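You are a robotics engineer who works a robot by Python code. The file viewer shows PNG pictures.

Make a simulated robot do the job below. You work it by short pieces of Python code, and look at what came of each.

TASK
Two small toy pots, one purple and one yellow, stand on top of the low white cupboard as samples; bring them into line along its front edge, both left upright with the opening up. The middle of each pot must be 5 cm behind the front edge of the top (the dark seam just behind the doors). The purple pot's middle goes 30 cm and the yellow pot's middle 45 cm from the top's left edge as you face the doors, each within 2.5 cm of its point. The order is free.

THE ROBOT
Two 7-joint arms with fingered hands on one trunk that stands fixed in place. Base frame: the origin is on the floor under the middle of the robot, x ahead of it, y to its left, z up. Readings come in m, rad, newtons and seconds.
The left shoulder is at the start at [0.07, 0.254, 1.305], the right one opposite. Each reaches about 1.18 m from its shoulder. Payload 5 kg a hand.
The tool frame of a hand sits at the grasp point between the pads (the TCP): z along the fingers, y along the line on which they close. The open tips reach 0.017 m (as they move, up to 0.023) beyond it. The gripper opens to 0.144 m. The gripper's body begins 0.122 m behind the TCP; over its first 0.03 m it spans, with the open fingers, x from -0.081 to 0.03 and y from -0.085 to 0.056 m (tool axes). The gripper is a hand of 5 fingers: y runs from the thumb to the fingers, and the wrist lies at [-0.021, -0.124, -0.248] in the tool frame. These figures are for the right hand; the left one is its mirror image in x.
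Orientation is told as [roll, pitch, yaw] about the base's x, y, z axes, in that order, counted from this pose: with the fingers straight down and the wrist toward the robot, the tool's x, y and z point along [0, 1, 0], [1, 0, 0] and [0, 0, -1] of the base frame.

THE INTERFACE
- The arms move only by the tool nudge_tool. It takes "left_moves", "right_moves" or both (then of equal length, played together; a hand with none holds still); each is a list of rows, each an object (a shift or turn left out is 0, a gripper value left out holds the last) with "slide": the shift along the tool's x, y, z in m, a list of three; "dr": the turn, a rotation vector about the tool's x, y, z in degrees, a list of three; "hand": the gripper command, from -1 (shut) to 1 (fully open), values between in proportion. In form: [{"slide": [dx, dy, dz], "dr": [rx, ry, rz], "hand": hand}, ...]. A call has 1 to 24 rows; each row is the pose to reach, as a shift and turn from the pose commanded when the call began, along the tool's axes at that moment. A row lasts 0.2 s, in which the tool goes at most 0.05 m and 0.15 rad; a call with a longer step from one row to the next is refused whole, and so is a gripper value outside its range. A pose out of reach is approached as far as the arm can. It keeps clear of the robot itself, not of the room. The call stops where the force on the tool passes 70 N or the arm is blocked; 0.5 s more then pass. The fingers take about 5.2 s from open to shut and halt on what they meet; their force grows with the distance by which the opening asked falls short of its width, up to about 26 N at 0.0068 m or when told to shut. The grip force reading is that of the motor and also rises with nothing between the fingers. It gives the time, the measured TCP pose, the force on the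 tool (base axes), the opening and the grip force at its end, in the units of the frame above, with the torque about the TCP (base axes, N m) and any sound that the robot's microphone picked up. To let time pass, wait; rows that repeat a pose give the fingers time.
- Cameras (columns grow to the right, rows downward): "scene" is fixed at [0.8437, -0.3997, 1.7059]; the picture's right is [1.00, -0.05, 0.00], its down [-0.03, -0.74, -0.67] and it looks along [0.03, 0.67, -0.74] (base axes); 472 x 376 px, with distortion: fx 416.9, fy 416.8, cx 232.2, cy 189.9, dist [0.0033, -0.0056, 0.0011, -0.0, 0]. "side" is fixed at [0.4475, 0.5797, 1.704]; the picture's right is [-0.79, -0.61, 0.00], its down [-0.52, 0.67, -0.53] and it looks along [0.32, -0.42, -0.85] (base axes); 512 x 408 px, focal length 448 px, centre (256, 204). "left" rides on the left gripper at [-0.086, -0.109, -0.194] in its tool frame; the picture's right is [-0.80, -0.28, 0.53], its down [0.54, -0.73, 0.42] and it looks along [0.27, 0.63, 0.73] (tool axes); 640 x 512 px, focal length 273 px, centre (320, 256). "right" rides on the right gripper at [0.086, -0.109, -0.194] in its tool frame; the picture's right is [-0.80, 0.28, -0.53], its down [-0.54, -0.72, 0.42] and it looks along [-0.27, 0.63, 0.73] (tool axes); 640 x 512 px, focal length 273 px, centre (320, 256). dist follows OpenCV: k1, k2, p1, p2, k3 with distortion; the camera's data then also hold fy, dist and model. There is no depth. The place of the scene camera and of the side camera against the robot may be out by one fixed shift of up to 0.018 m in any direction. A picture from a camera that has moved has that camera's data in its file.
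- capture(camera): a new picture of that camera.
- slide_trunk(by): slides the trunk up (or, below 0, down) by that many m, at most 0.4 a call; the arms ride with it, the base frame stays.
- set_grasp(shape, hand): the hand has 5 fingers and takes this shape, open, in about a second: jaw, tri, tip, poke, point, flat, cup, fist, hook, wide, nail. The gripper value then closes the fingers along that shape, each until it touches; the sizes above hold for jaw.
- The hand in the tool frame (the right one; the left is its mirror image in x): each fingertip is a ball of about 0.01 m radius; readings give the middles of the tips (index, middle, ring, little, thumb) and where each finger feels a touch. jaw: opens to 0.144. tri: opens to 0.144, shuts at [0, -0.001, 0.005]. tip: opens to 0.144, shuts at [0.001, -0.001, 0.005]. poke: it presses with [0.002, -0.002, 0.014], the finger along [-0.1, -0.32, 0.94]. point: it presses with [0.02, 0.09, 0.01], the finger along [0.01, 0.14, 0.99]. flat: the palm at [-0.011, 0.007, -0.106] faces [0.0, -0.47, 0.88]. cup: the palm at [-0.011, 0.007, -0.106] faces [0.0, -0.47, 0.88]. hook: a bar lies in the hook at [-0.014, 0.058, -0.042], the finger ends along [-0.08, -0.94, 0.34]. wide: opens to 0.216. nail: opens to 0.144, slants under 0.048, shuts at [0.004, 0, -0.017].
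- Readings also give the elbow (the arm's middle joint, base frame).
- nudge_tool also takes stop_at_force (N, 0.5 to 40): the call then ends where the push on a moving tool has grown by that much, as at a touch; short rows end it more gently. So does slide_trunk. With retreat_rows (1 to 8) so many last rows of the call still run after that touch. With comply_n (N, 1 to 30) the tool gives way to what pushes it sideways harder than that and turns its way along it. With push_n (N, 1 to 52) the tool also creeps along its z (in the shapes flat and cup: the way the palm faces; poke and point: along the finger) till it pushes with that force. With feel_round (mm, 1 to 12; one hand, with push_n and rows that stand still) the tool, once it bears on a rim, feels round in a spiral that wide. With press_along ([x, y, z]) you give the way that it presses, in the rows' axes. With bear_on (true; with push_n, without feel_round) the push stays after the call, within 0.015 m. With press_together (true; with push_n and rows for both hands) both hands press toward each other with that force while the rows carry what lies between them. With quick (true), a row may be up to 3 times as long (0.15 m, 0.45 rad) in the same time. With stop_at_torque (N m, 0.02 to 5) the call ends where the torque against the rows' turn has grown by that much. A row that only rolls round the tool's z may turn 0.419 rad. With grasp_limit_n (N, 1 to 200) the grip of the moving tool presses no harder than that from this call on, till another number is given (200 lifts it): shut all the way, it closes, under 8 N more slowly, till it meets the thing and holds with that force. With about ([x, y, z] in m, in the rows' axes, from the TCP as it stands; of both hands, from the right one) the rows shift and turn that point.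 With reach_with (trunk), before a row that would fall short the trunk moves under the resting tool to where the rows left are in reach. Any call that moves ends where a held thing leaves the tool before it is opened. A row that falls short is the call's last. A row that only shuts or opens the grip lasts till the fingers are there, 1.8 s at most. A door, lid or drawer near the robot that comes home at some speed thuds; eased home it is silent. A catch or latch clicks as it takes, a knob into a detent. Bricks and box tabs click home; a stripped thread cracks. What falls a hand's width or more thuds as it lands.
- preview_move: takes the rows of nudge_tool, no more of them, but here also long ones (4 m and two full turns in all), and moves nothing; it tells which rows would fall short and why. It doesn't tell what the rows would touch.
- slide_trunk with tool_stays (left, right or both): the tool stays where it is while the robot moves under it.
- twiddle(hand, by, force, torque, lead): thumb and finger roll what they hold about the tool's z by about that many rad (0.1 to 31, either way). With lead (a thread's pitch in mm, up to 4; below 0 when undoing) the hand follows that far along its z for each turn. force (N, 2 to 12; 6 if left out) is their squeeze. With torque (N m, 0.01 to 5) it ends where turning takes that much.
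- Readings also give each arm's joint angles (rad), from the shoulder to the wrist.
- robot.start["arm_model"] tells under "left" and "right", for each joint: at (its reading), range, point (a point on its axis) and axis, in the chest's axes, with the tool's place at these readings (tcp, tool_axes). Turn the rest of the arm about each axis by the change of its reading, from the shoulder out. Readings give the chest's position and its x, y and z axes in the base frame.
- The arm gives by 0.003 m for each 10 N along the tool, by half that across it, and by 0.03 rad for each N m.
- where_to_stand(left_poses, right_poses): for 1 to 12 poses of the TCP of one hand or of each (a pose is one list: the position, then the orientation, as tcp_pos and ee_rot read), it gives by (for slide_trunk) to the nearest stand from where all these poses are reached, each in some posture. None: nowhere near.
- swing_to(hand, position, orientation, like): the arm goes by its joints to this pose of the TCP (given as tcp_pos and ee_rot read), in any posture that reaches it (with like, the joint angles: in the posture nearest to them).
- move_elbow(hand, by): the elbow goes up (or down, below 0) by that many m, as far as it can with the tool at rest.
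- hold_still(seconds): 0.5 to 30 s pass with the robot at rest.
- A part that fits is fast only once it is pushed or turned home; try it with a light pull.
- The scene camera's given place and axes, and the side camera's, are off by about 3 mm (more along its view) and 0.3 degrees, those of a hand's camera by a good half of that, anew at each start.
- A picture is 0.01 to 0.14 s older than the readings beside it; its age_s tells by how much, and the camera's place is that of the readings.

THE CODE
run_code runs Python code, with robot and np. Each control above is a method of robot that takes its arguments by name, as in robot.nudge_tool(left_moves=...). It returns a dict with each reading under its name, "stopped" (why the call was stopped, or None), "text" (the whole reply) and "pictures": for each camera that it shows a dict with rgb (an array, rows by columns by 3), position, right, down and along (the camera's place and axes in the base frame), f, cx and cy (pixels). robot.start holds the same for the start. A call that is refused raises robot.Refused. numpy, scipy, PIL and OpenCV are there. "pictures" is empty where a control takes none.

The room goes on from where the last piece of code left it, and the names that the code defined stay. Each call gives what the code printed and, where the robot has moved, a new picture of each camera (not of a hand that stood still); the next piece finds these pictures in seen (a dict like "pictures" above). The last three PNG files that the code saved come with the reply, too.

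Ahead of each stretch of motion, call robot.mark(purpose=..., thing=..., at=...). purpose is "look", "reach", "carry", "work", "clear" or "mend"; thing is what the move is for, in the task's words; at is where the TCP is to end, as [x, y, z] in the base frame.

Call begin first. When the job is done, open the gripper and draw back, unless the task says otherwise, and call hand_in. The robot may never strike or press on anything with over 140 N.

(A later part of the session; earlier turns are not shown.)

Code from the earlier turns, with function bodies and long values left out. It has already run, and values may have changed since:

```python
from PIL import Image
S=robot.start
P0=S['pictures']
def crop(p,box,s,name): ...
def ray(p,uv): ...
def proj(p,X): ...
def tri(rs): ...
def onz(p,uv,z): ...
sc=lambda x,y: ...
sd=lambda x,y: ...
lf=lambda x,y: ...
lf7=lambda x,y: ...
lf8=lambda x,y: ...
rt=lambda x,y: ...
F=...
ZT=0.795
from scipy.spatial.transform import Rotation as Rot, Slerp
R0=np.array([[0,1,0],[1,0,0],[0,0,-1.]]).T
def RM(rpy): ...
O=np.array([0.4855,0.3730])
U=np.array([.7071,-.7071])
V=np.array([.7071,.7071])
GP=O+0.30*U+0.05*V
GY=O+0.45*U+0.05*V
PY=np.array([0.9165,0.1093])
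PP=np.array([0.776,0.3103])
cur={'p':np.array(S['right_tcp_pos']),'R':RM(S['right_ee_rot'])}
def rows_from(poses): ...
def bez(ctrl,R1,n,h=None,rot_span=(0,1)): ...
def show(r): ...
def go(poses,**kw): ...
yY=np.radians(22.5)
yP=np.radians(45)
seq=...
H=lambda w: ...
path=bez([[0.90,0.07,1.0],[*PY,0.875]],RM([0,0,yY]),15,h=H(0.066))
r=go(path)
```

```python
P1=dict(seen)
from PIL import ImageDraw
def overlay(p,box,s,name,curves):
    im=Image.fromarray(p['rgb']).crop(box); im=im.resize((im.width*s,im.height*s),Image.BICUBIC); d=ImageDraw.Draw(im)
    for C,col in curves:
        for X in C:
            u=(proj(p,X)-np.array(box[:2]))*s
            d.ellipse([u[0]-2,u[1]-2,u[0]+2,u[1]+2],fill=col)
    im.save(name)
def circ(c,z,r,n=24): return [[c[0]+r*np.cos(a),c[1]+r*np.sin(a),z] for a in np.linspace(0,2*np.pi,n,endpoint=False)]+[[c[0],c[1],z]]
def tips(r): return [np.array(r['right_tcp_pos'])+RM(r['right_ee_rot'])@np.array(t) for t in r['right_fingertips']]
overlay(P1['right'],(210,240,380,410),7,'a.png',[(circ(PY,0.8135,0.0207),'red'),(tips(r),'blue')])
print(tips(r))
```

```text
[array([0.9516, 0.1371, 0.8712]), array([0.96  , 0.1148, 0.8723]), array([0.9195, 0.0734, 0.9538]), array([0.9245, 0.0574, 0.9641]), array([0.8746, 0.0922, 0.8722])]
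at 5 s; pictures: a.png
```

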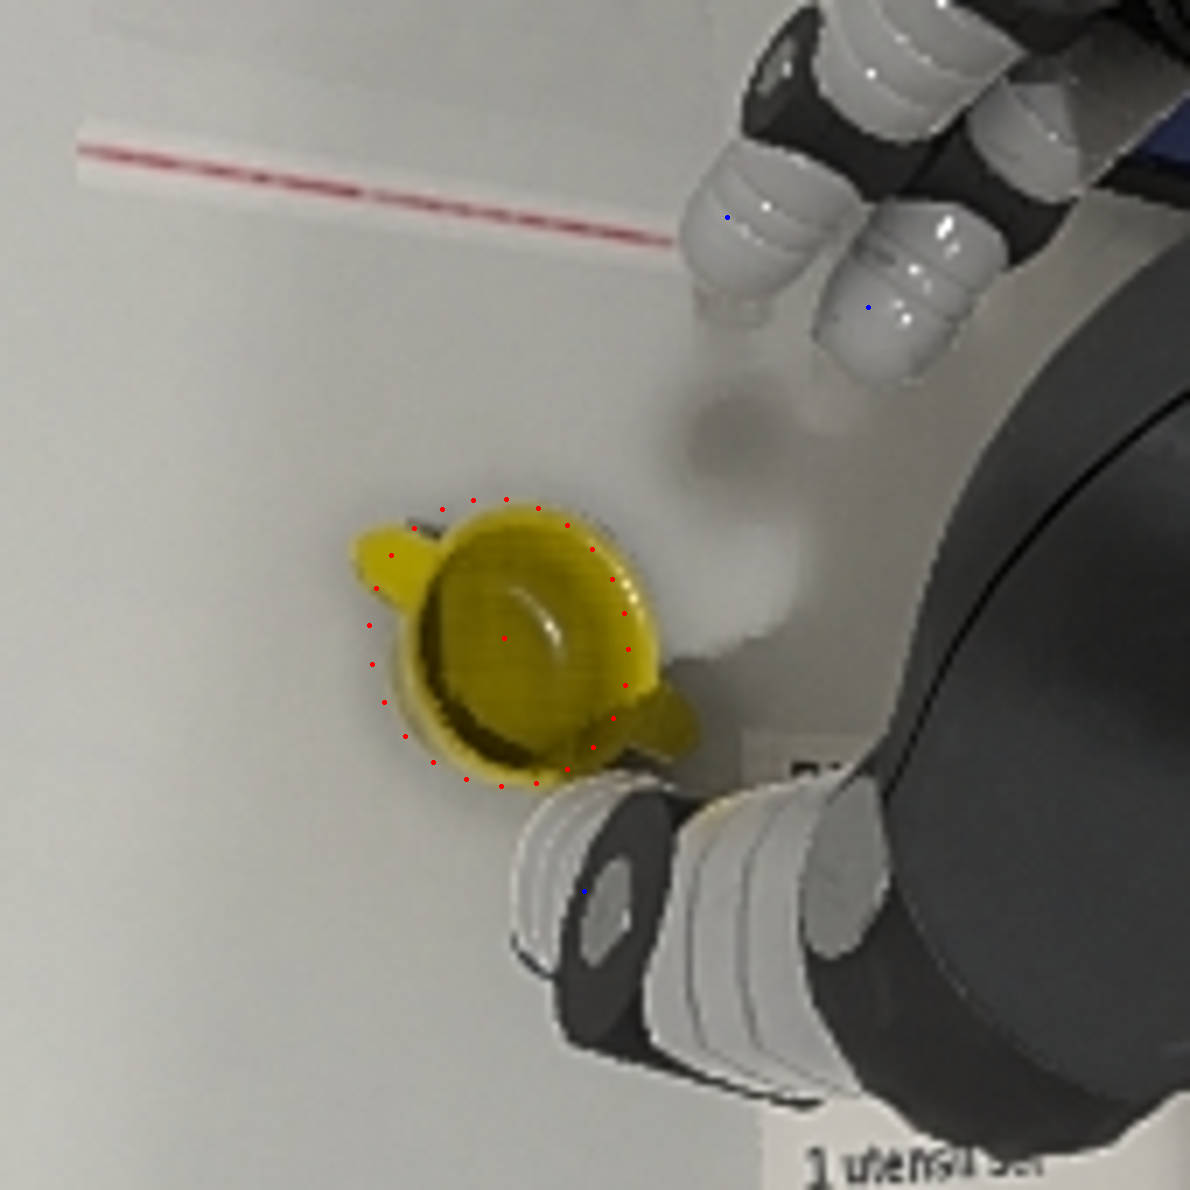

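```python
r7=lambda x,y:(210+x/7,240+y/7)
N={'yel':r7(529,640),'yelh1':r7(352,548),'yelh2':r7(697,742),'redL':r7(77,149),'mid':(155.5,500.5),'FRseam':(477.5,438.5),'paperBL':(320,423),'paperBR':(406,413.5),'paperTL':r7(742,732)}
for k,uv in N.items():
    h=[ray(P0[c],u) for c,u in F[k] if c in('left','right')]
    z=0.8135 if k[:3]=='yel' else ZT
    print(k,tri(h+[ray(P1['right'],uv)]),onz(P1['right'],uv,z))
print({a:b for a,b in P1['right'].items() if a!='rgb'})
overlay(P1['side'],(160,110,280,200),9,'b.png',[(circ(PY+[.004,.006],0.8135,0.0207),'red'),([t+[.004,.006,0] for t in tips(r)],'blue')])
overlay(P1['scene'],(200,230,320,320),9,'c.png',[(circ(PY+[.004,.006],0.8135,0.0207),'red'),([t+[.004,.006,0] for t in tips(r)],'blue')])
```

```text
yel (array([0.9169, 0.1085, 0.8149]), [0.0013, 0.002, 0.0023]) [0.9194 0.1065 0.8135]
yelh1 (array([0.9058, 0.1361, 0.8126]), [0.0015, 0.0019, 0.0028]) [0.9071 0.1338 0.8135]
yelh2 (array([0.9282, 0.0798, 0.8141]), [0.0015, 0.0011, 0.0024]) [0.9301 0.0775 0.8135]
redL (array([0.9247, 0.2082, 0.7912]), [0.0002, 0.0002]) [0.9226 0.2073 0.795 ]
mid (array([0.7701, 0.0844, 0.789 ]), [0.0012, 0.0012]) [0.7696 0.0849 0.795 ]
FRseam (array([ 1.0463, -0.1919,  0.8017]), [0.0016, 0.0016]) [ 1.0551 -0.2013  0.795 ]
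paperBL (array([0.8915, 0.017 , 0.7971]), [0.0024, 0.0016, 0.0034]) [0.8943 0.0124 0.795 ]
paperBR (array([ 0.9813, -0.0719,  0.7972]), [0.002, 0.0019, 0.0027]) [ 0.9854 -0.0769  0.795 ]
paperTL (array([0.9454, 0.0707, 0.7974]), [0.0017, 0.0018, 0.0024]) [0.9483 0.0677 0.795 ]
{'position': array([0.7837, 0.1474, 1.0704]), 'right': array([ 0.5619, -0.631 ,  0.535 ]), 'down': array([-0.4666, -0.7758, -0.4249]), 'along': array([ 0.6831, -0.0109, -0.7303]), 'f': 273.0, 'cx': 320.0, 'cy': 256.0, 'age_s': 0.121}
at 5 s; pictures: b.png, c.png
```

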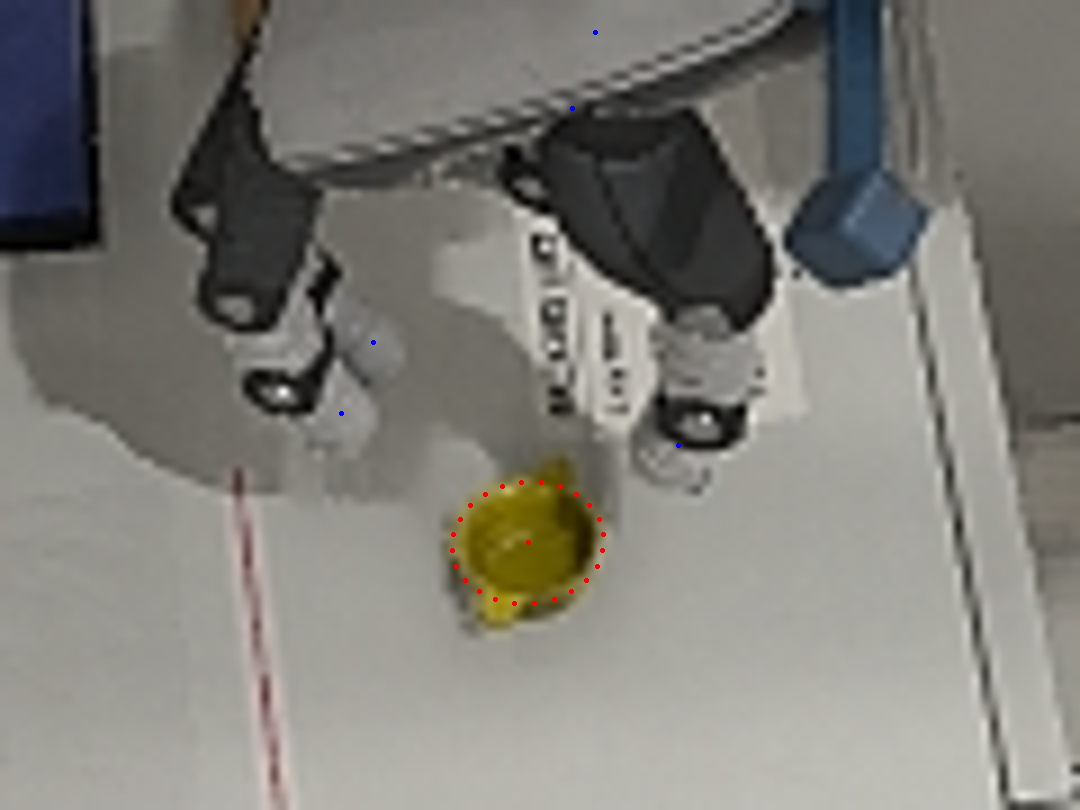

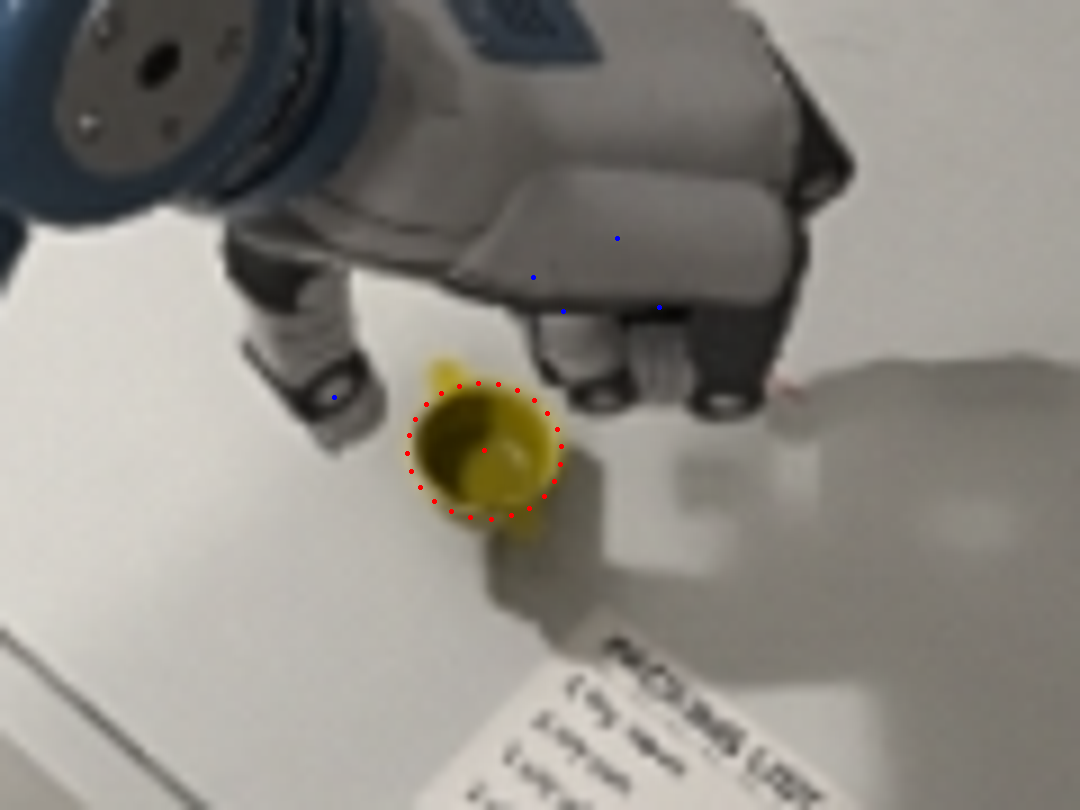

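```python
PY2=np.array([0.9182,0.1080])
robot.mark(purpose='reach',thing='yellow toy pot',at=[float(PY2[0]),float(PY2[1]),0.812])
p0=cur['p'].copy(); p1=np.array([*PY2,0.812])
path=[(p0+(p1-p0)*s,cur['R'],None) for s in np.linspace(0,1,14)[1:]]
r=go(path,stop_at_force=4)
pc=robot.capture(camera='right')['pictures']['right']
overlay(pc,(230,220,400,390),7,'a.png',[(tips(r),'blue')])
```

```text
t: 8.5
left_tcp_pos: [0.674, 0.4906, 1.076]
left_ee_rot: [-0.001, 0.002, 0.0]
left_force: [0.5, -0.9, 0.3]
left_torque: [-0.01, -0.03, -0.03]
left_grip_width: 0.1437
left_gripper_force: 0.1
left_shape: jaw
left_fingertips: [[-0.0086, 0.082, 0.005], [0.0157, 0.0819, 0.0057], [0.039, 0.0831, -0.0001], [0.061, 0.0799, -0.027], [-0.0001, -0.0834, 0.0025]]
left_joint angles: [0.442, 0.866, 0.065, 2.023, 0.867, -1.707, 0.302]
left_elbow: [0.2296, 0.6093, 1.046]
right_tcp_pos: [0.9161, 0.1071, 0.8179]
right_ee_rot: [-0.001, 0.001, 0.389]
right_force: [0.6, 0.3, 1.3]
right_torque: [-0.02, 0.07, -0.03]
right_grip_width: 0.066
right_gripper_force: 0.1
right_shape: tri
right_fingertips: [[0.0128, 0.0429, 0.0058], [-0.0119, 0.0428, 0.0045], [-0.0351, -0.0098, -0.0772], [-0.0518, -0.0112, -0.0875], [-0.0007, -0.0448, 0.0042]]
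right_touch: [-, -, -, -, [0.005, -0.0501, 0.0169]]
right_joint angles: [0.935, -0.005, -0.862, 1.0, 0.445, -1.075, 0.358]
right_elbow: [0.4616, -0.2223, 1.0496]
right joints allow a turn about the tool's z of: [1.047, -0.873]
trunk travel left (down, up): [-0.403, 0.537]
chest position: [0.0081, 0.0038, 1.3044]
chest axes: [[1.0, 0.0, -0.0057], [0.0, 1.0, -0.0026], [0.0057, 0.0026, 1.0]]
stopped in row 13 (right hand): the force on the tool changed by as much as was asked; the commanded pose now lies on the row's line, as far along as the tool got
at 9 s; pictures: scene, right, side, a.png
```

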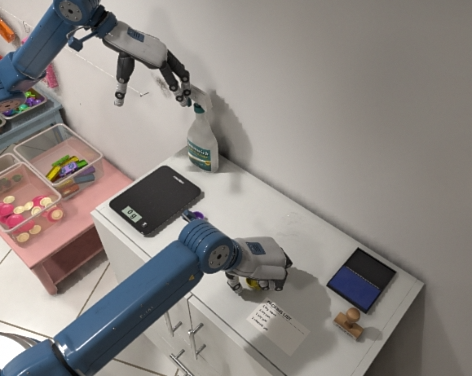

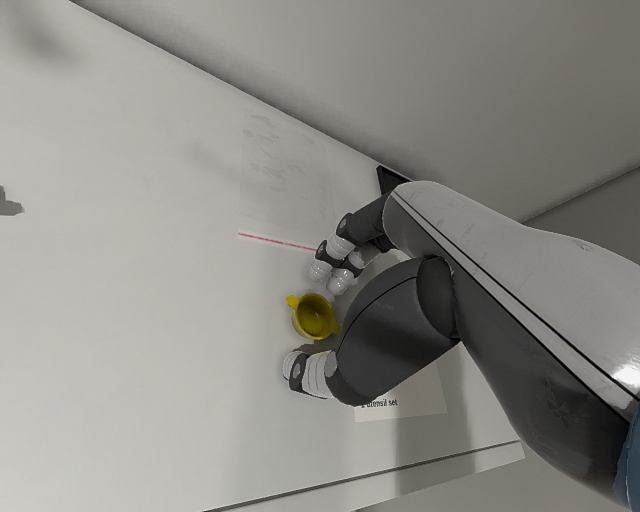

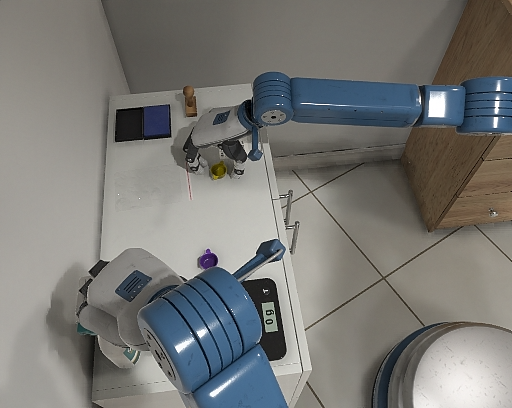

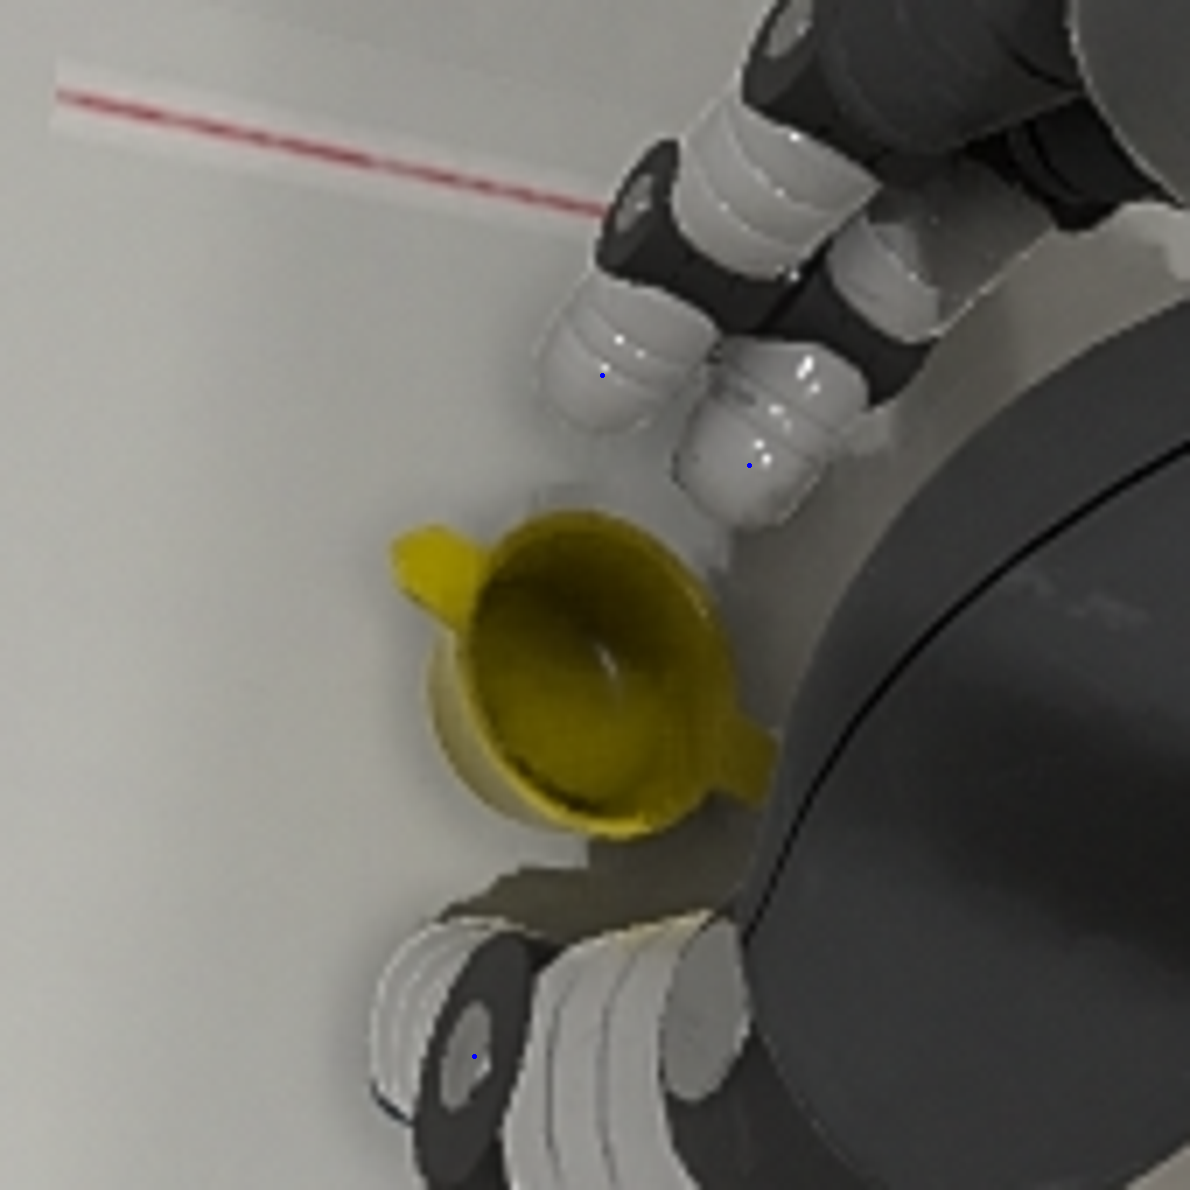

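```python
P2=dict(seen)
print({a:b for a,b in pc.items() if a!='rgb'});print({a:b for a,b in P2['right'].items() if a!='rgb'})
q7=lambda x,y:(230+x/7,220+y/7)
N2={'yel':q7(597,673),'yelh1':q7(392,548),'redL':q7(57,94)}
for k,uv in N2.items():
    h=[ray(P0[c],u) for c,u in F[k] if c in('left','right')]
    print(k,tri(h+[ray(P1['right'],N[k]),ray(pc,uv)]),tri([ray(P1['right'],N[k]),ray(pc,uv)]),[onz(pc,uv,z) for z in (0.814,0.818)])
rr=robot.capture(camera='side'); print(rr['text'])
overlay(rr['pictures']['side'],(170,130,260,200),12,'b.png',[([t+[.004,.006,0] for t in tips(r)],'blue')])
```

```text
{'position': array([0.7841, 0.1484, 1.0108]), 'right': array([ 0.5633, -0.6308,  0.5337]), 'down': array([-0.4668, -0.7758, -0.4244]), 'along': array([ 0.6817, -0.0102, -0.7316]), 'f': 273.0, 'cx': 320.0, 'cy': 256.0, 'age_s': 0.114}
{'position': array([0.7841, 0.1484, 1.0108]), 'right': array([ 0.5633, -0.6308,  0.5337]), 'down': array([-0.4668, -0.7758, -0.4244]), 'along': array([ 0.6817, -0.0102, -0.7316]), 'f': 273.0, 'cx': 320.0, 'cy': 256.0, 'age_s': 0.114}
yel (array([0.917 , 0.1085, 0.8151]), [0.0013, 0.0022, 0.0021, 0.0005]) (array([0.9232, 0.1061, 0.8066]), [0.0007, 0.0007]) [array([0.9183, 0.1082, 0.814 ]), array([0.9156, 0.1091, 0.818 ])]
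yelh1 (array([0.9061, 0.1362, 0.8129]), [0.0015, 0.0022, 0.0027, 0.0014]) (array([0.9071, 0.1352, 0.8137]), [0.0014, 0.0014]) [array([0.907 , 0.1366, 0.814 ]), array([0.9045, 0.1368, 0.818 ])]
redL (array([0.9236, 0.2089, 0.7933]), [0.0003, 0.0012, 0.0012]) (array([0.9176, 0.2062, 0.8041]), [0.001, 0.001]) [array([0.9108, 0.2043, 0.814 ]), array([0.9082, 0.2031, 0.818 ])]
taken
at 9 s; pictures: b.png
```

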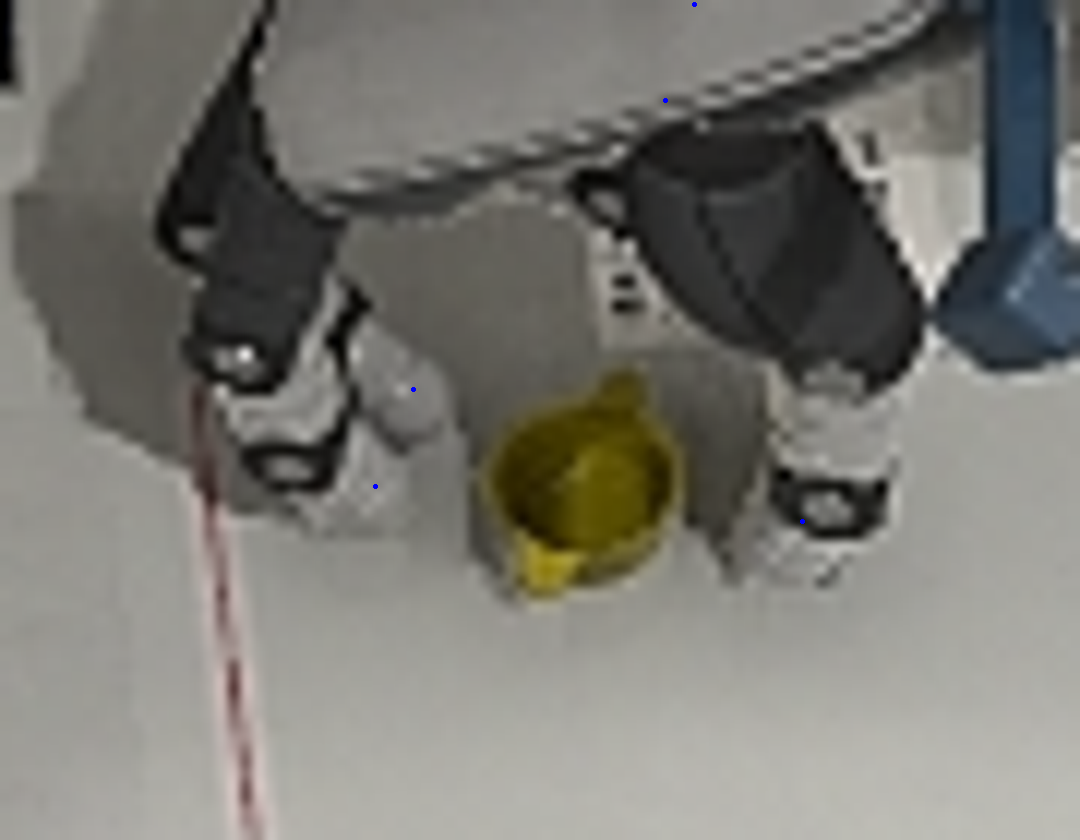

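```python
TILT=Rot.from_rotvec([np.radians(3),0,0]).as_matrix()
Rg=cur['R']@TILT; pg=cur['p']+np.array([0.0012,0.0005,0.0])
r=go([(pg,Rg,-1),(pg,Rg,-1),(pg,Rg,-1)],grasp_limit_n=6)
pc=robot.capture(camera='right')['pictures']['right']
overlay(pc,(230,220,400,390),7,'a.png',[(tips(r),'blue')])
```

```text
t: 9.6
left_tcp_pos: [0.6739, 0.4905, 1.0761]
left_ee_rot: [-0.001, 0.002, 0.0]
left_force: [0.3, 0.0, 0.2]
left_mean force: [0.34, 0.07, -0.24]
left_torque: [0.02, -0.02, 0.05]
left_grip_width: 0.1437
left_gripper_force: 0.1
left_shape: jaw
left_fingertips: [[-0.0086, 0.082, 0.005], [0.0157, 0.0819, 0.0057], [0.039, 0.0831, -0.0001], [0.061, 0.0799, -0.027], [-0.0001, -0.0834, 0.0025]]
left_joint angles: [0.44, 0.864, 0.065, 2.025, 0.867, -1.707, 0.302]
left_elbow: [0.232, 0.6125, 1.0494]
right_tcp_pos: [0.9186, 0.1075, 0.8187]
right_ee_rot: [0.002, 0.048, 0.392]
right_force: [1.7, 0.4, 3.1]
right_mean force: [1.32, 0.57, 2.77]
right_torque: [0.05, -0.1, -0.04]
right_grip_width: 0.0441
right_gripper_force: 0.0
right_shape: tri
right_fingertips: [[0.011, 0.0326, 0.0066], [-0.0119, 0.0297, 0.0054], [-0.0351, -0.0098, -0.0772], [-0.0518, -0.0112, -0.0875], [-0.0004, -0.0332, 0.0033]]
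right_touch: [[0.0144, 0.0353, 0.0168], -, -, -, -]
right_joint angles: [0.977, -0.021, -0.885, 0.934, 0.503, -1.093, 0.339]
right_elbow: [0.4687, -0.2148, 1.0598]
right joints allow a turn about the tool's z of: [1.047, -0.698]
trunk travel left (down, up): [-0.403, 0.537]
chest position: [0.0071, 0.0031, 1.305]
chest axes: [[1.0, 0.0, -0.0057], [0.0, 1.0, -0.0026], [0.0057, 0.0026, 1.0]]
at 10 s; pictures: scene, right, side, a.png
```

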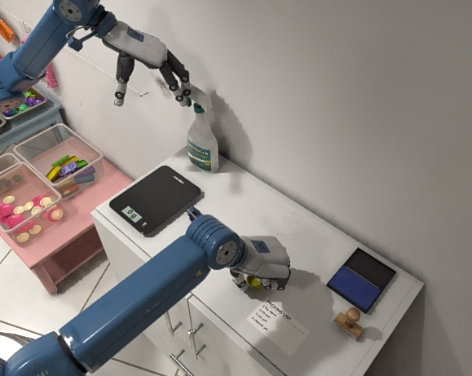

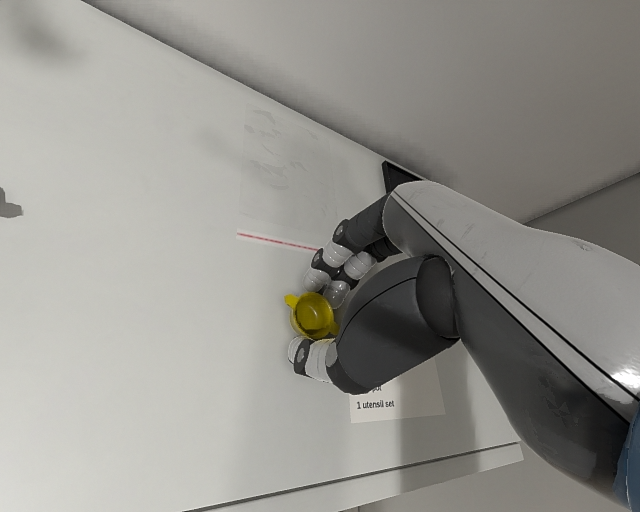

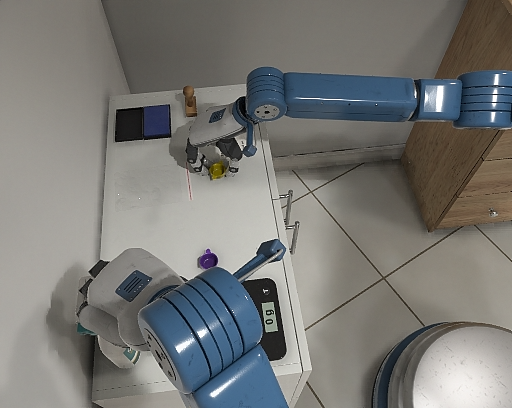

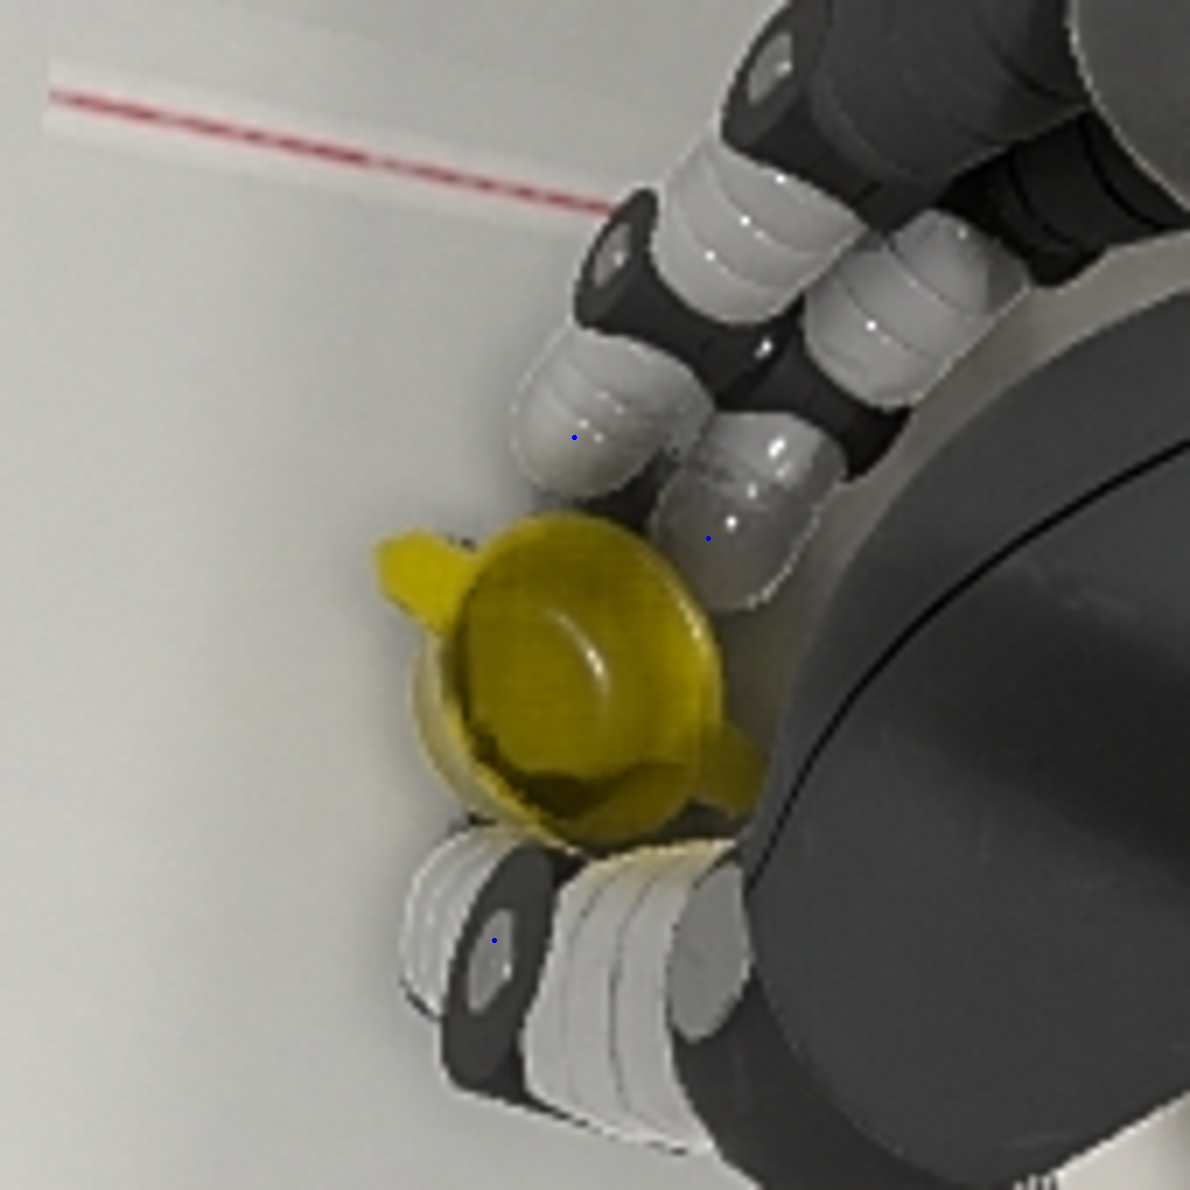

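```python
pg=cur['p']+np.array([0,0,0.0022])
r=go([(pg,Rg,-1)]*4,grasp_limit_n=6)
pc=robot.capture(camera='right')['pictures']['right']
overlay(pc,(230,220,400,390),7,'a.png',[(tips(r),'blue')])
```

```text
t: 11.3
left_tcp_pos: [0.6739, 0.4907, 1.076]
left_ee_rot: [-0.001, 0.002, 0.0]
left_force: [0.4, 0.8, 0.2]
left_mean force: [0.08, -0.13, 0.25]
left_torque: [0.02, -0.05, 0.01]
left_grip_width: 0.1437
left_gripper_force: 0.1
left_shape: jaw
left_fingertips: [[-0.0086, 0.082, 0.005], [0.0157, 0.0819, 0.0057], [0.039, 0.0831, -0.0001], [0.061, 0.0799, -0.027], [-0.0001, -0.0834, 0.0025]]
left_joint angles: [0.44, 0.866, 0.065, 2.025, 0.867, -1.707, 0.302]
left_elbow: [0.2286, 0.6131, 1.046]
right_tcp_pos: [0.9186, 0.1074, 0.8191]
right_ee_rot: [0.003, 0.052, 0.391]
right_force: [0.3, 0.1, 0.6]
right_mean force: [-0.22, 0.35, -0.1]
right_torque: [-0.02, 0.0, -0.01]
right_grip_width: 0.026
right_gripper_force: 6.2
right_shape: tri
right_fingertips: [[0.0118, 0.0252, 0.006], [-0.0121, 0.0209, 0.0049], [-0.0352, -0.009, -0.0903], [-0.0519, -0.0094, -0.0977], [0.0005, -0.0253, 0.0041]]
right_touch: [[0.0101, 0.0178, 0.0037], [-0.0078, 0.014, 0.0039], -, -, [0.0021, -0.0185, 0.0024]]
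right_joint angles: [0.997, -0.01, -0.927, 0.93, 0.536, -1.087, 0.358]
right_elbow: [0.4737, -0.2199, 1.069]
right joints allow a turn about the tool's z of: [1.047, -0.698]
trunk travel left (down, up): [-0.403, 0.537]
chest position: [0.0074, 0.0031, 1.3045]
chest axes: [[1.0, 0.0, -0.0059], [0.0, 1.0, -0.0026], [0.0059, 0.0026, 1.0]]
at 11 s; pictures: scene, right, side, a.png
```

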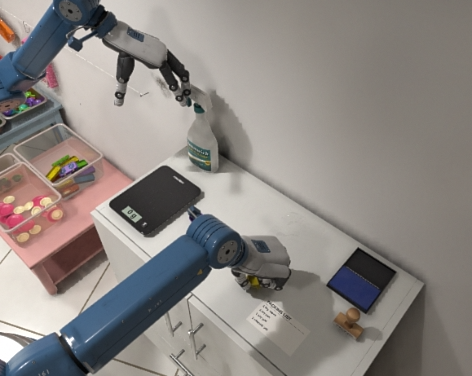

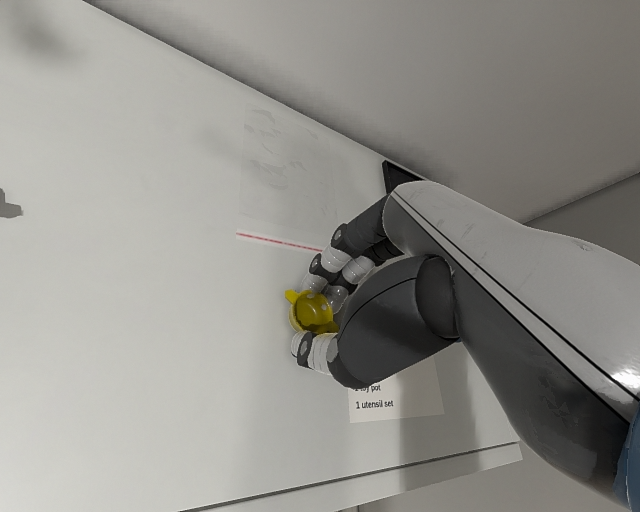

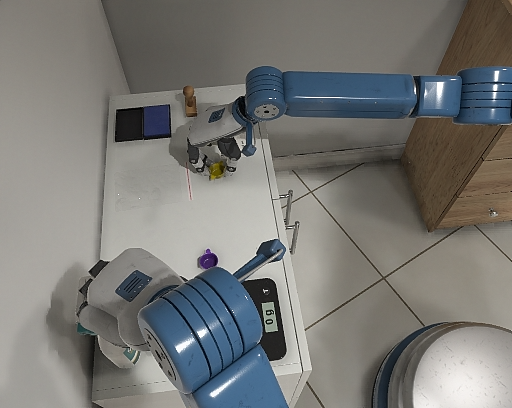

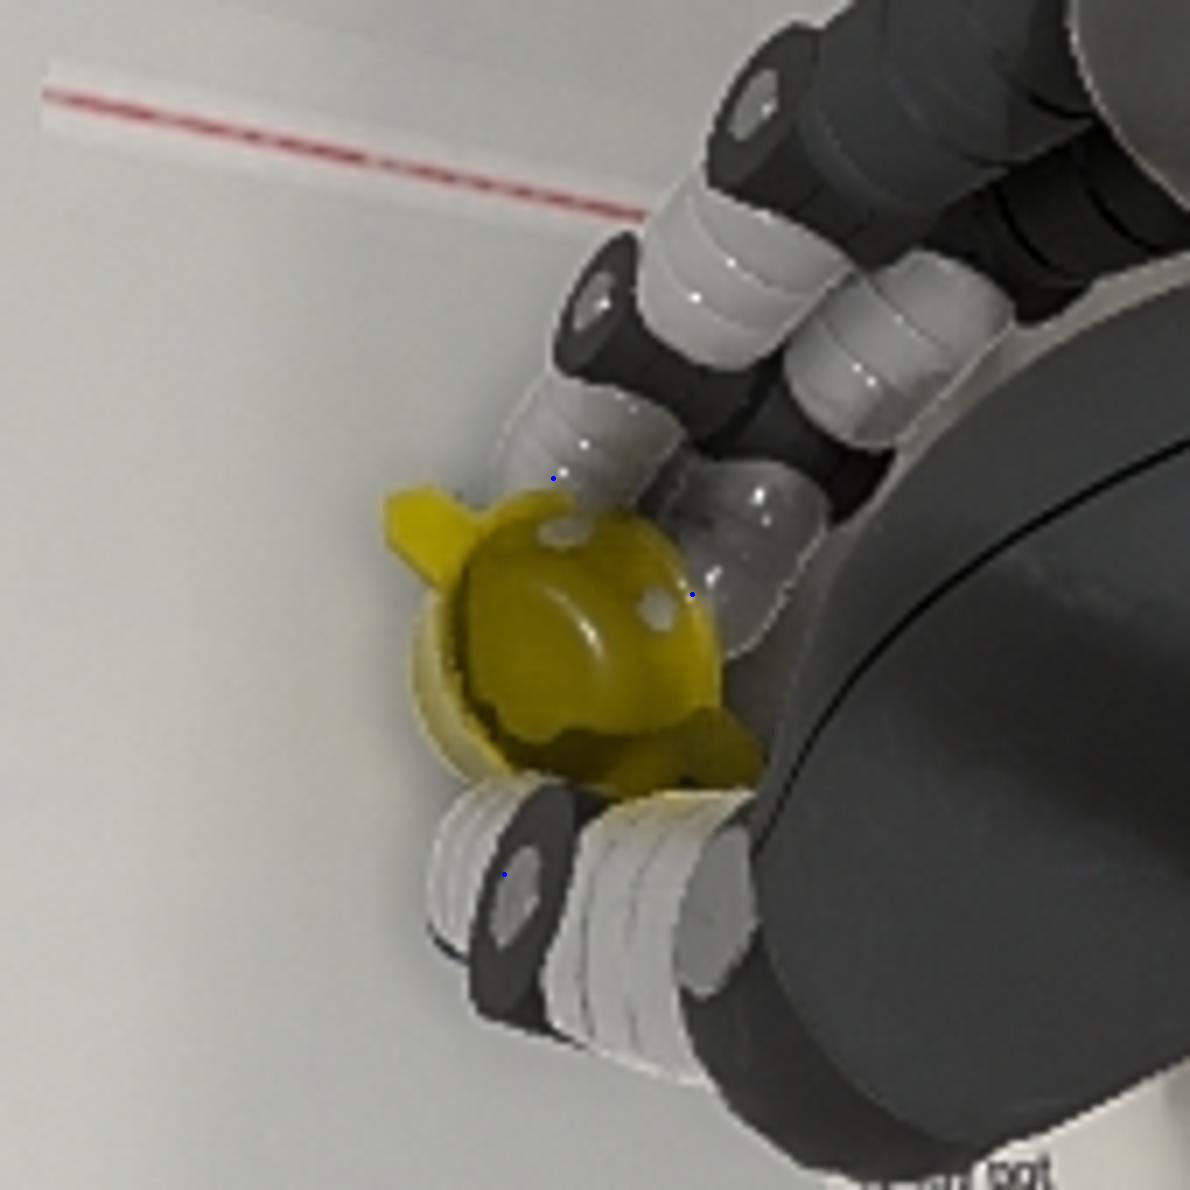

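```python
TY=GY+np.array([0.0012,-0.0025]); zg=cur['p'][2]; print(zg)
robot.mark(purpose='carry',thing='yellow toy pot',at=[float(TY[0]),float(TY[1]),0.819])
Rp=RM([0,0,yP])@TILT
path=bez([[cur['p'][0],cur['p'][1],zg+0.05],[*TY,zg+0.05],[*TY,zg+0.010]],Rp,11,rot_span=(0.15,0.85))
r=go(path)
pc=robot.capture(camera='right')['pictures']['right']
overlay(pc,(230,220,400,390),7,'a.png',[(tips(r),'blue')])
ps=robot.capture(camera='side')['pictures']['side']
overlay(ps,(200,130,300,220),10,'b.png',[(circ(GY+[.004,.006],0.8245,0.0207),'red')])
```

```text
0.8200999999999999
t: 13.9
left_tcp_pos: [0.674, 0.4905, 1.076]
left_ee_rot: [-0.001, 0.002, 0.0]
left_force: [0.1, 0.3, 0.0]
left_torque: [0.03, -0.04, 0.01]
left_grip_width: 0.1437
left_gripper_force: 0.0
left_shape: jaw
left_fingertips: [[-0.0086, 0.082, 0.005], [0.0157, 0.0819, 0.0057], [0.039, 0.0831, -0.0001], [0.061, 0.0799, -0.027], [-0.0001, -0.0834, 0.0025]]
left_joint angles: [0.44, 0.866, 0.065, 2.023, 0.867, -1.707, 0.302]
left_elbow: [0.2286, 0.6131, 1.046]
right_tcp_pos: [0.8419, 0.0876, 0.8294]
right_ee_rot: [-0.004, 0.049, 0.787]
right_force: [0.3, 0.1, -0.3]
right_torque: [-0.01, -0.01, 0.01]
right_grip_width: 0.0265
right_gripper_force: 6.0
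right_shape: tri
right_fingertips: [[0.0118, 0.0252, 0.006], [-0.0121, 0.0209, 0.0049], [-0.0359, -0.0071, -0.0932], [-0.053, -0.0073, -0.1001], [0.0005, -0.0253, 0.0041]]
right_touch: [[0.0094, 0.0178, 0.0039], [-0.0078, 0.014, 0.0045], -, -, [0.0019, -0.0177, 0.0021]]
right_joint angles: [0.906, 0.15, -0.923, 1.241, 0.763, -1.155, 0.002]
right_elbow: [0.4492, -0.298, 1.034]
right joints allow a turn about the tool's z of: [1.92, -1.047]
trunk travel left (down, up): [-0.403, 0.537]
chest position: [0.0071, 0.0027, 1.3045]
chest axes: [[1.0, 0.0, -0.0057], [0.0, 1.0, -0.0023], [0.0057, 0.0023, 1.0]]
at 14 s; pictures: scene, right, side, a.png, b.png
```

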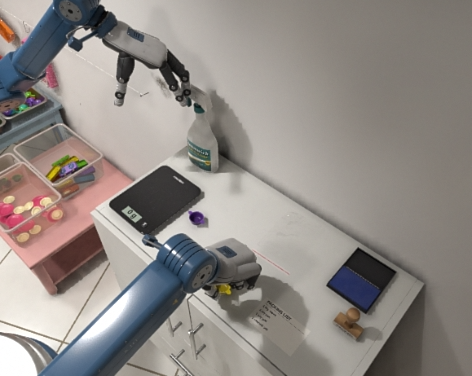

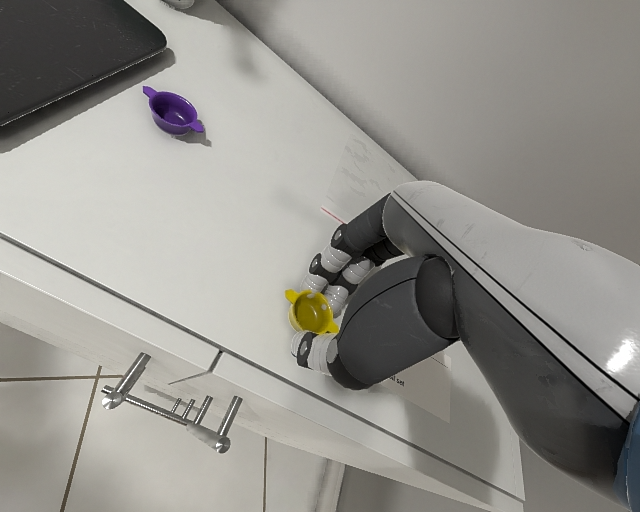

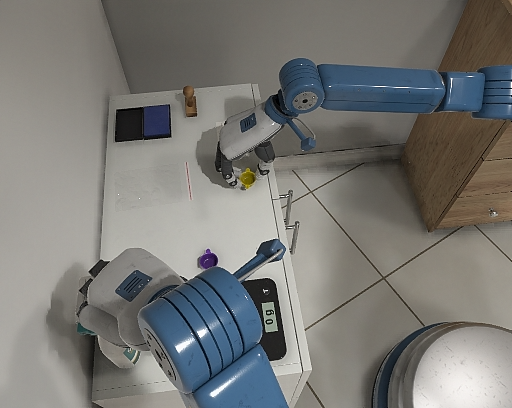

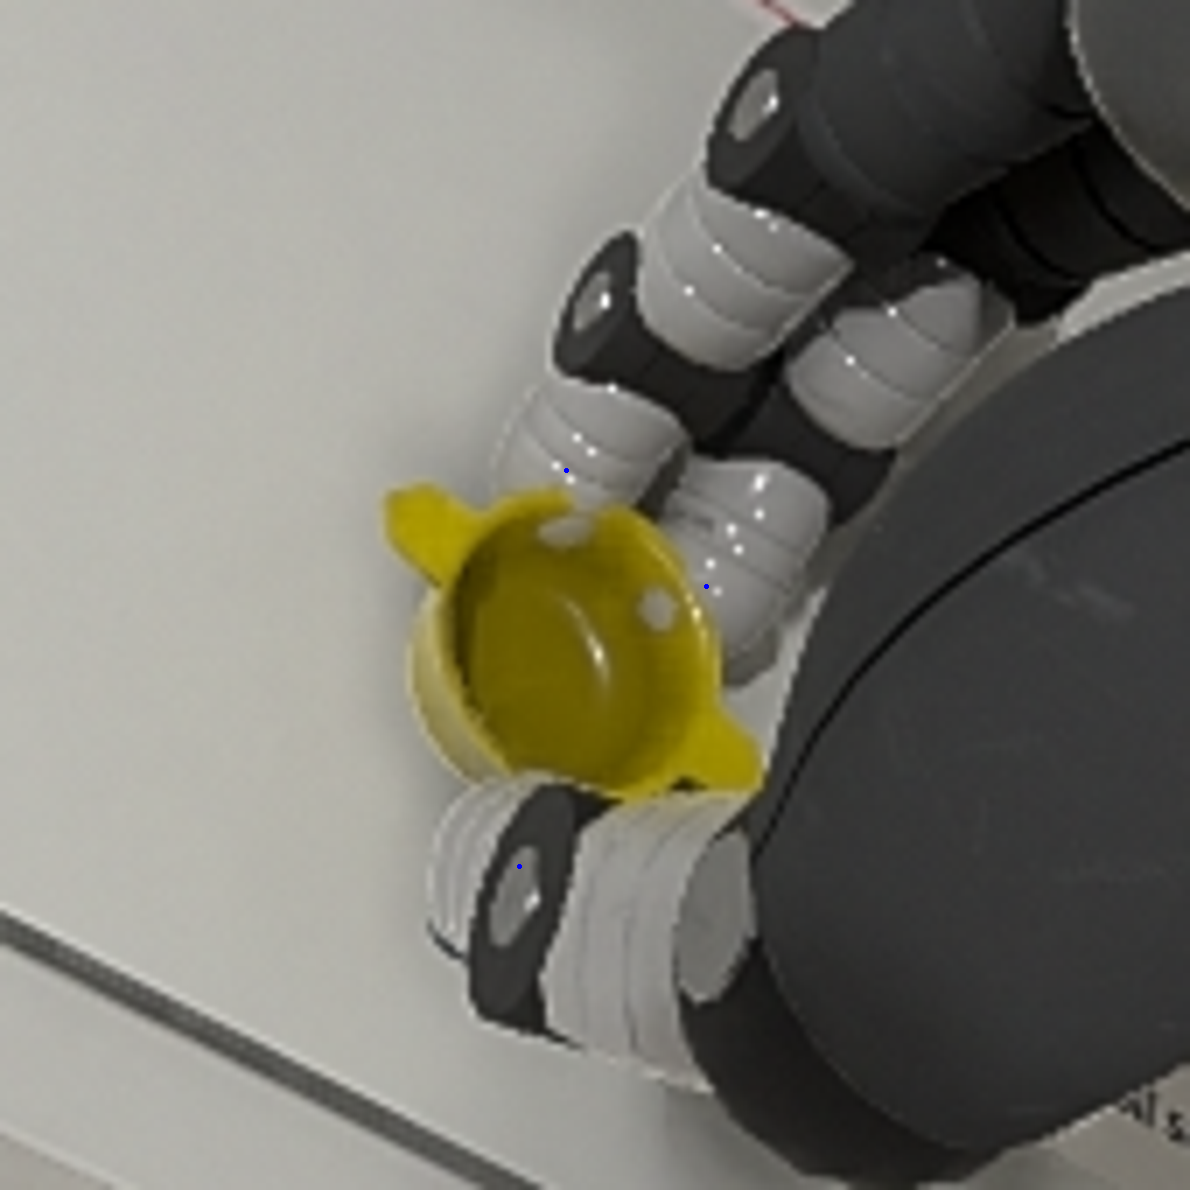

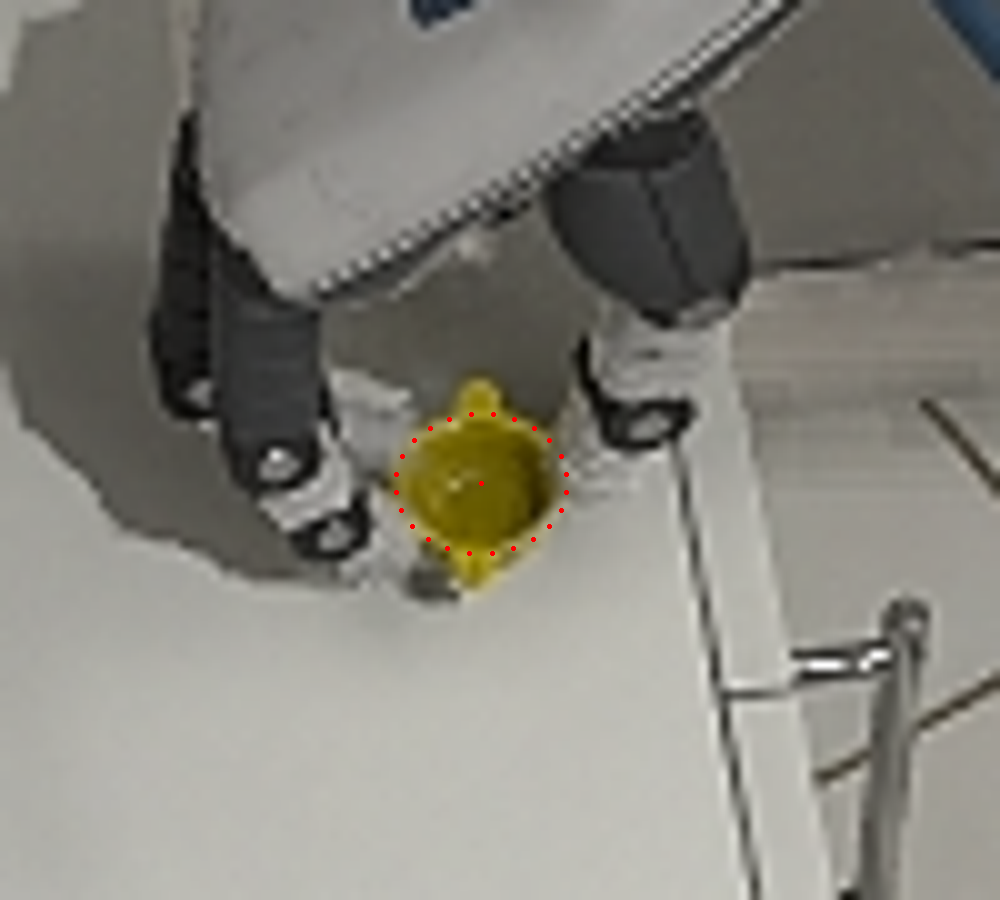

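```python
P3=dict(seen)
overlay(P3['right'],(120,60,230,160),9,'b.png',[(circ(PP,0.8145,0.0207),'red')])
p0=cur['p'].copy(); p1=np.array([TY[0]-0.0005,TY[1],zg-0.0008])
r=go([(p0+(p1-p0)*s,Rp,None) for s in (0.35,0.65,0.87,1.0)],stop_at_force=3)
assert r['right_tcp_pos'][2]<0.8225
robot.mark(purpose='clear',thing='yellow toy pot',at=[float(TY[0]),float(TY[1]),0.86])
r=go([(cur['p'],cur['R'],H(0.062))])
pc=robot.capture(camera='right')['pictures']['right']
overlay(pc,(230,220,400,390),7,'a.png',[(tips(r),'blue')])
```

```text
t: 15.0
left_tcp_pos: [0.6739, 0.4906, 1.076]
left_ee_rot: [-0.001, 0.002, 0.0]
left_force: [-0.4, -0.3, 0.2]
left_torque: [0.03, 0.0, -0.04]
left_grip_width: 0.1437
left_gripper_force: 0.1
left_shape: jaw
left_fingertips: [[-0.0086, 0.082, 0.005], [0.0157, 0.0819, 0.0057], [0.039, 0.0831, -0.0001], [0.061, 0.0799, -0.027], [-0.0001, -0.0834, 0.0025]]
left_joint angles: [0.44, 0.866, 0.065, 2.023, 0.867, -1.707, 0.302]
left_elbow: [0.2286, 0.6131, 1.046]
right_tcp_pos: [0.8409, 0.089, 0.8191]
right_ee_rot: [-0.005, 0.053, 0.787]
right_force: [-0.1, 0.5, 1.2]
right_torque: [0.01, 0.01, 0.04]
right_grip_width: 0.0265
right_gripper_force: 5.9
right_shape: tri
right_fingertips: [[0.0118, 0.0252, 0.006], [-0.0121, 0.0209, 0.0049], [-0.0359, -0.0071, -0.0932], [-0.053, -0.0073, -0.1001], [0.0005, -0.0253, 0.0041]]
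right_touch: [[0.0117, 0.0207, 0.0077], [-0.0079, 0.0141, 0.0042], -, -, [0.002, -0.0179, 0.002]]
right_joint angles: [0.899, 0.147, -0.925, 1.227, 0.759, -1.14, -0.007]
right_elbow: [0.4481, -0.2935, 1.0317]
right joints allow a turn about the tool's z of: [1.92, -1.047]
trunk travel left (down, up): [-0.403, 0.537]
chest position: [0.0071, 0.0027, 1.3045]
chest axes: [[1.0, 0.0, -0.0057], [0.0, 1.0, -0.0023], [0.0057, 0.0023, 1.0]]
t: 16.9
left_tcp_pos: [0.6739, 0.4907, 1.076]
left_ee_rot: [-0.001, 0.002, 0.0]
left_force: [-1.6, -0.7, -0.1]
left_mean force: [-0.06, -0.01, 0.0]
left_torque: [0.03, -0.01, 0.0]
left_grip_width: 0.1437
left_gripper_force: 0.0
left_shape: jaw
left_fingertips: [[-0.0086, 0.082, 0.005], [0.0157, 0.0819, 0.0057], [0.039, 0.0831, -0.0001], [0.061, 0.0799, -0.027], [-0.0001, -0.0834, 0.0025]]
left_joint angles: [0.44, 0.866, 0.065, 2.023, 0.867, -1.707, 0.302]
left_elbow: [0.2286, 0.6131, 1.046]
right_tcp_pos: [0.8409, 0.0871, 0.8197]
right_ee_rot: [-0.004, 0.048, 0.788]
right_force: [-0.3, 0.7, 1.8]
right_mean force: [-0.13, -0.04, 0.93]
right_torque: [0.08, 0.01, -0.05]
right_grip_width: 0.0613
right_gripper_force: 0.1
right_shape: tri
right_fingertips: [[0.0117, 0.0408, 0.0059], [-0.0119, 0.0407, 0.0062], [-0.0357, -0.0102, -0.0793], [-0.0517, -0.0117, -0.0875], [-0.0006, -0.042, 0.0034]]
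right_touch: [[0.0183, 0.0433, 0.0188], -, -, -, -]
right_joint angles: [0.899, 0.147, -0.925, 1.229, 0.759, -1.138, -0.005]
right_elbow: [0.4481, -0.2935, 1.0317]
right joints allow a turn about the tool's z of: [1.92, -1.047]
trunk travel left (down, up): [-0.403, 0.537]
chest position: [0.0069, 0.0028, 1.3045]
chest axes: [[1.0, 0.0, -0.0055], [-0.0001, 1.0, -0.0024], [0.0055, 0.0024, 1.0]]
at 17 s; pictures: scene, right, side, b.png, a.png
```

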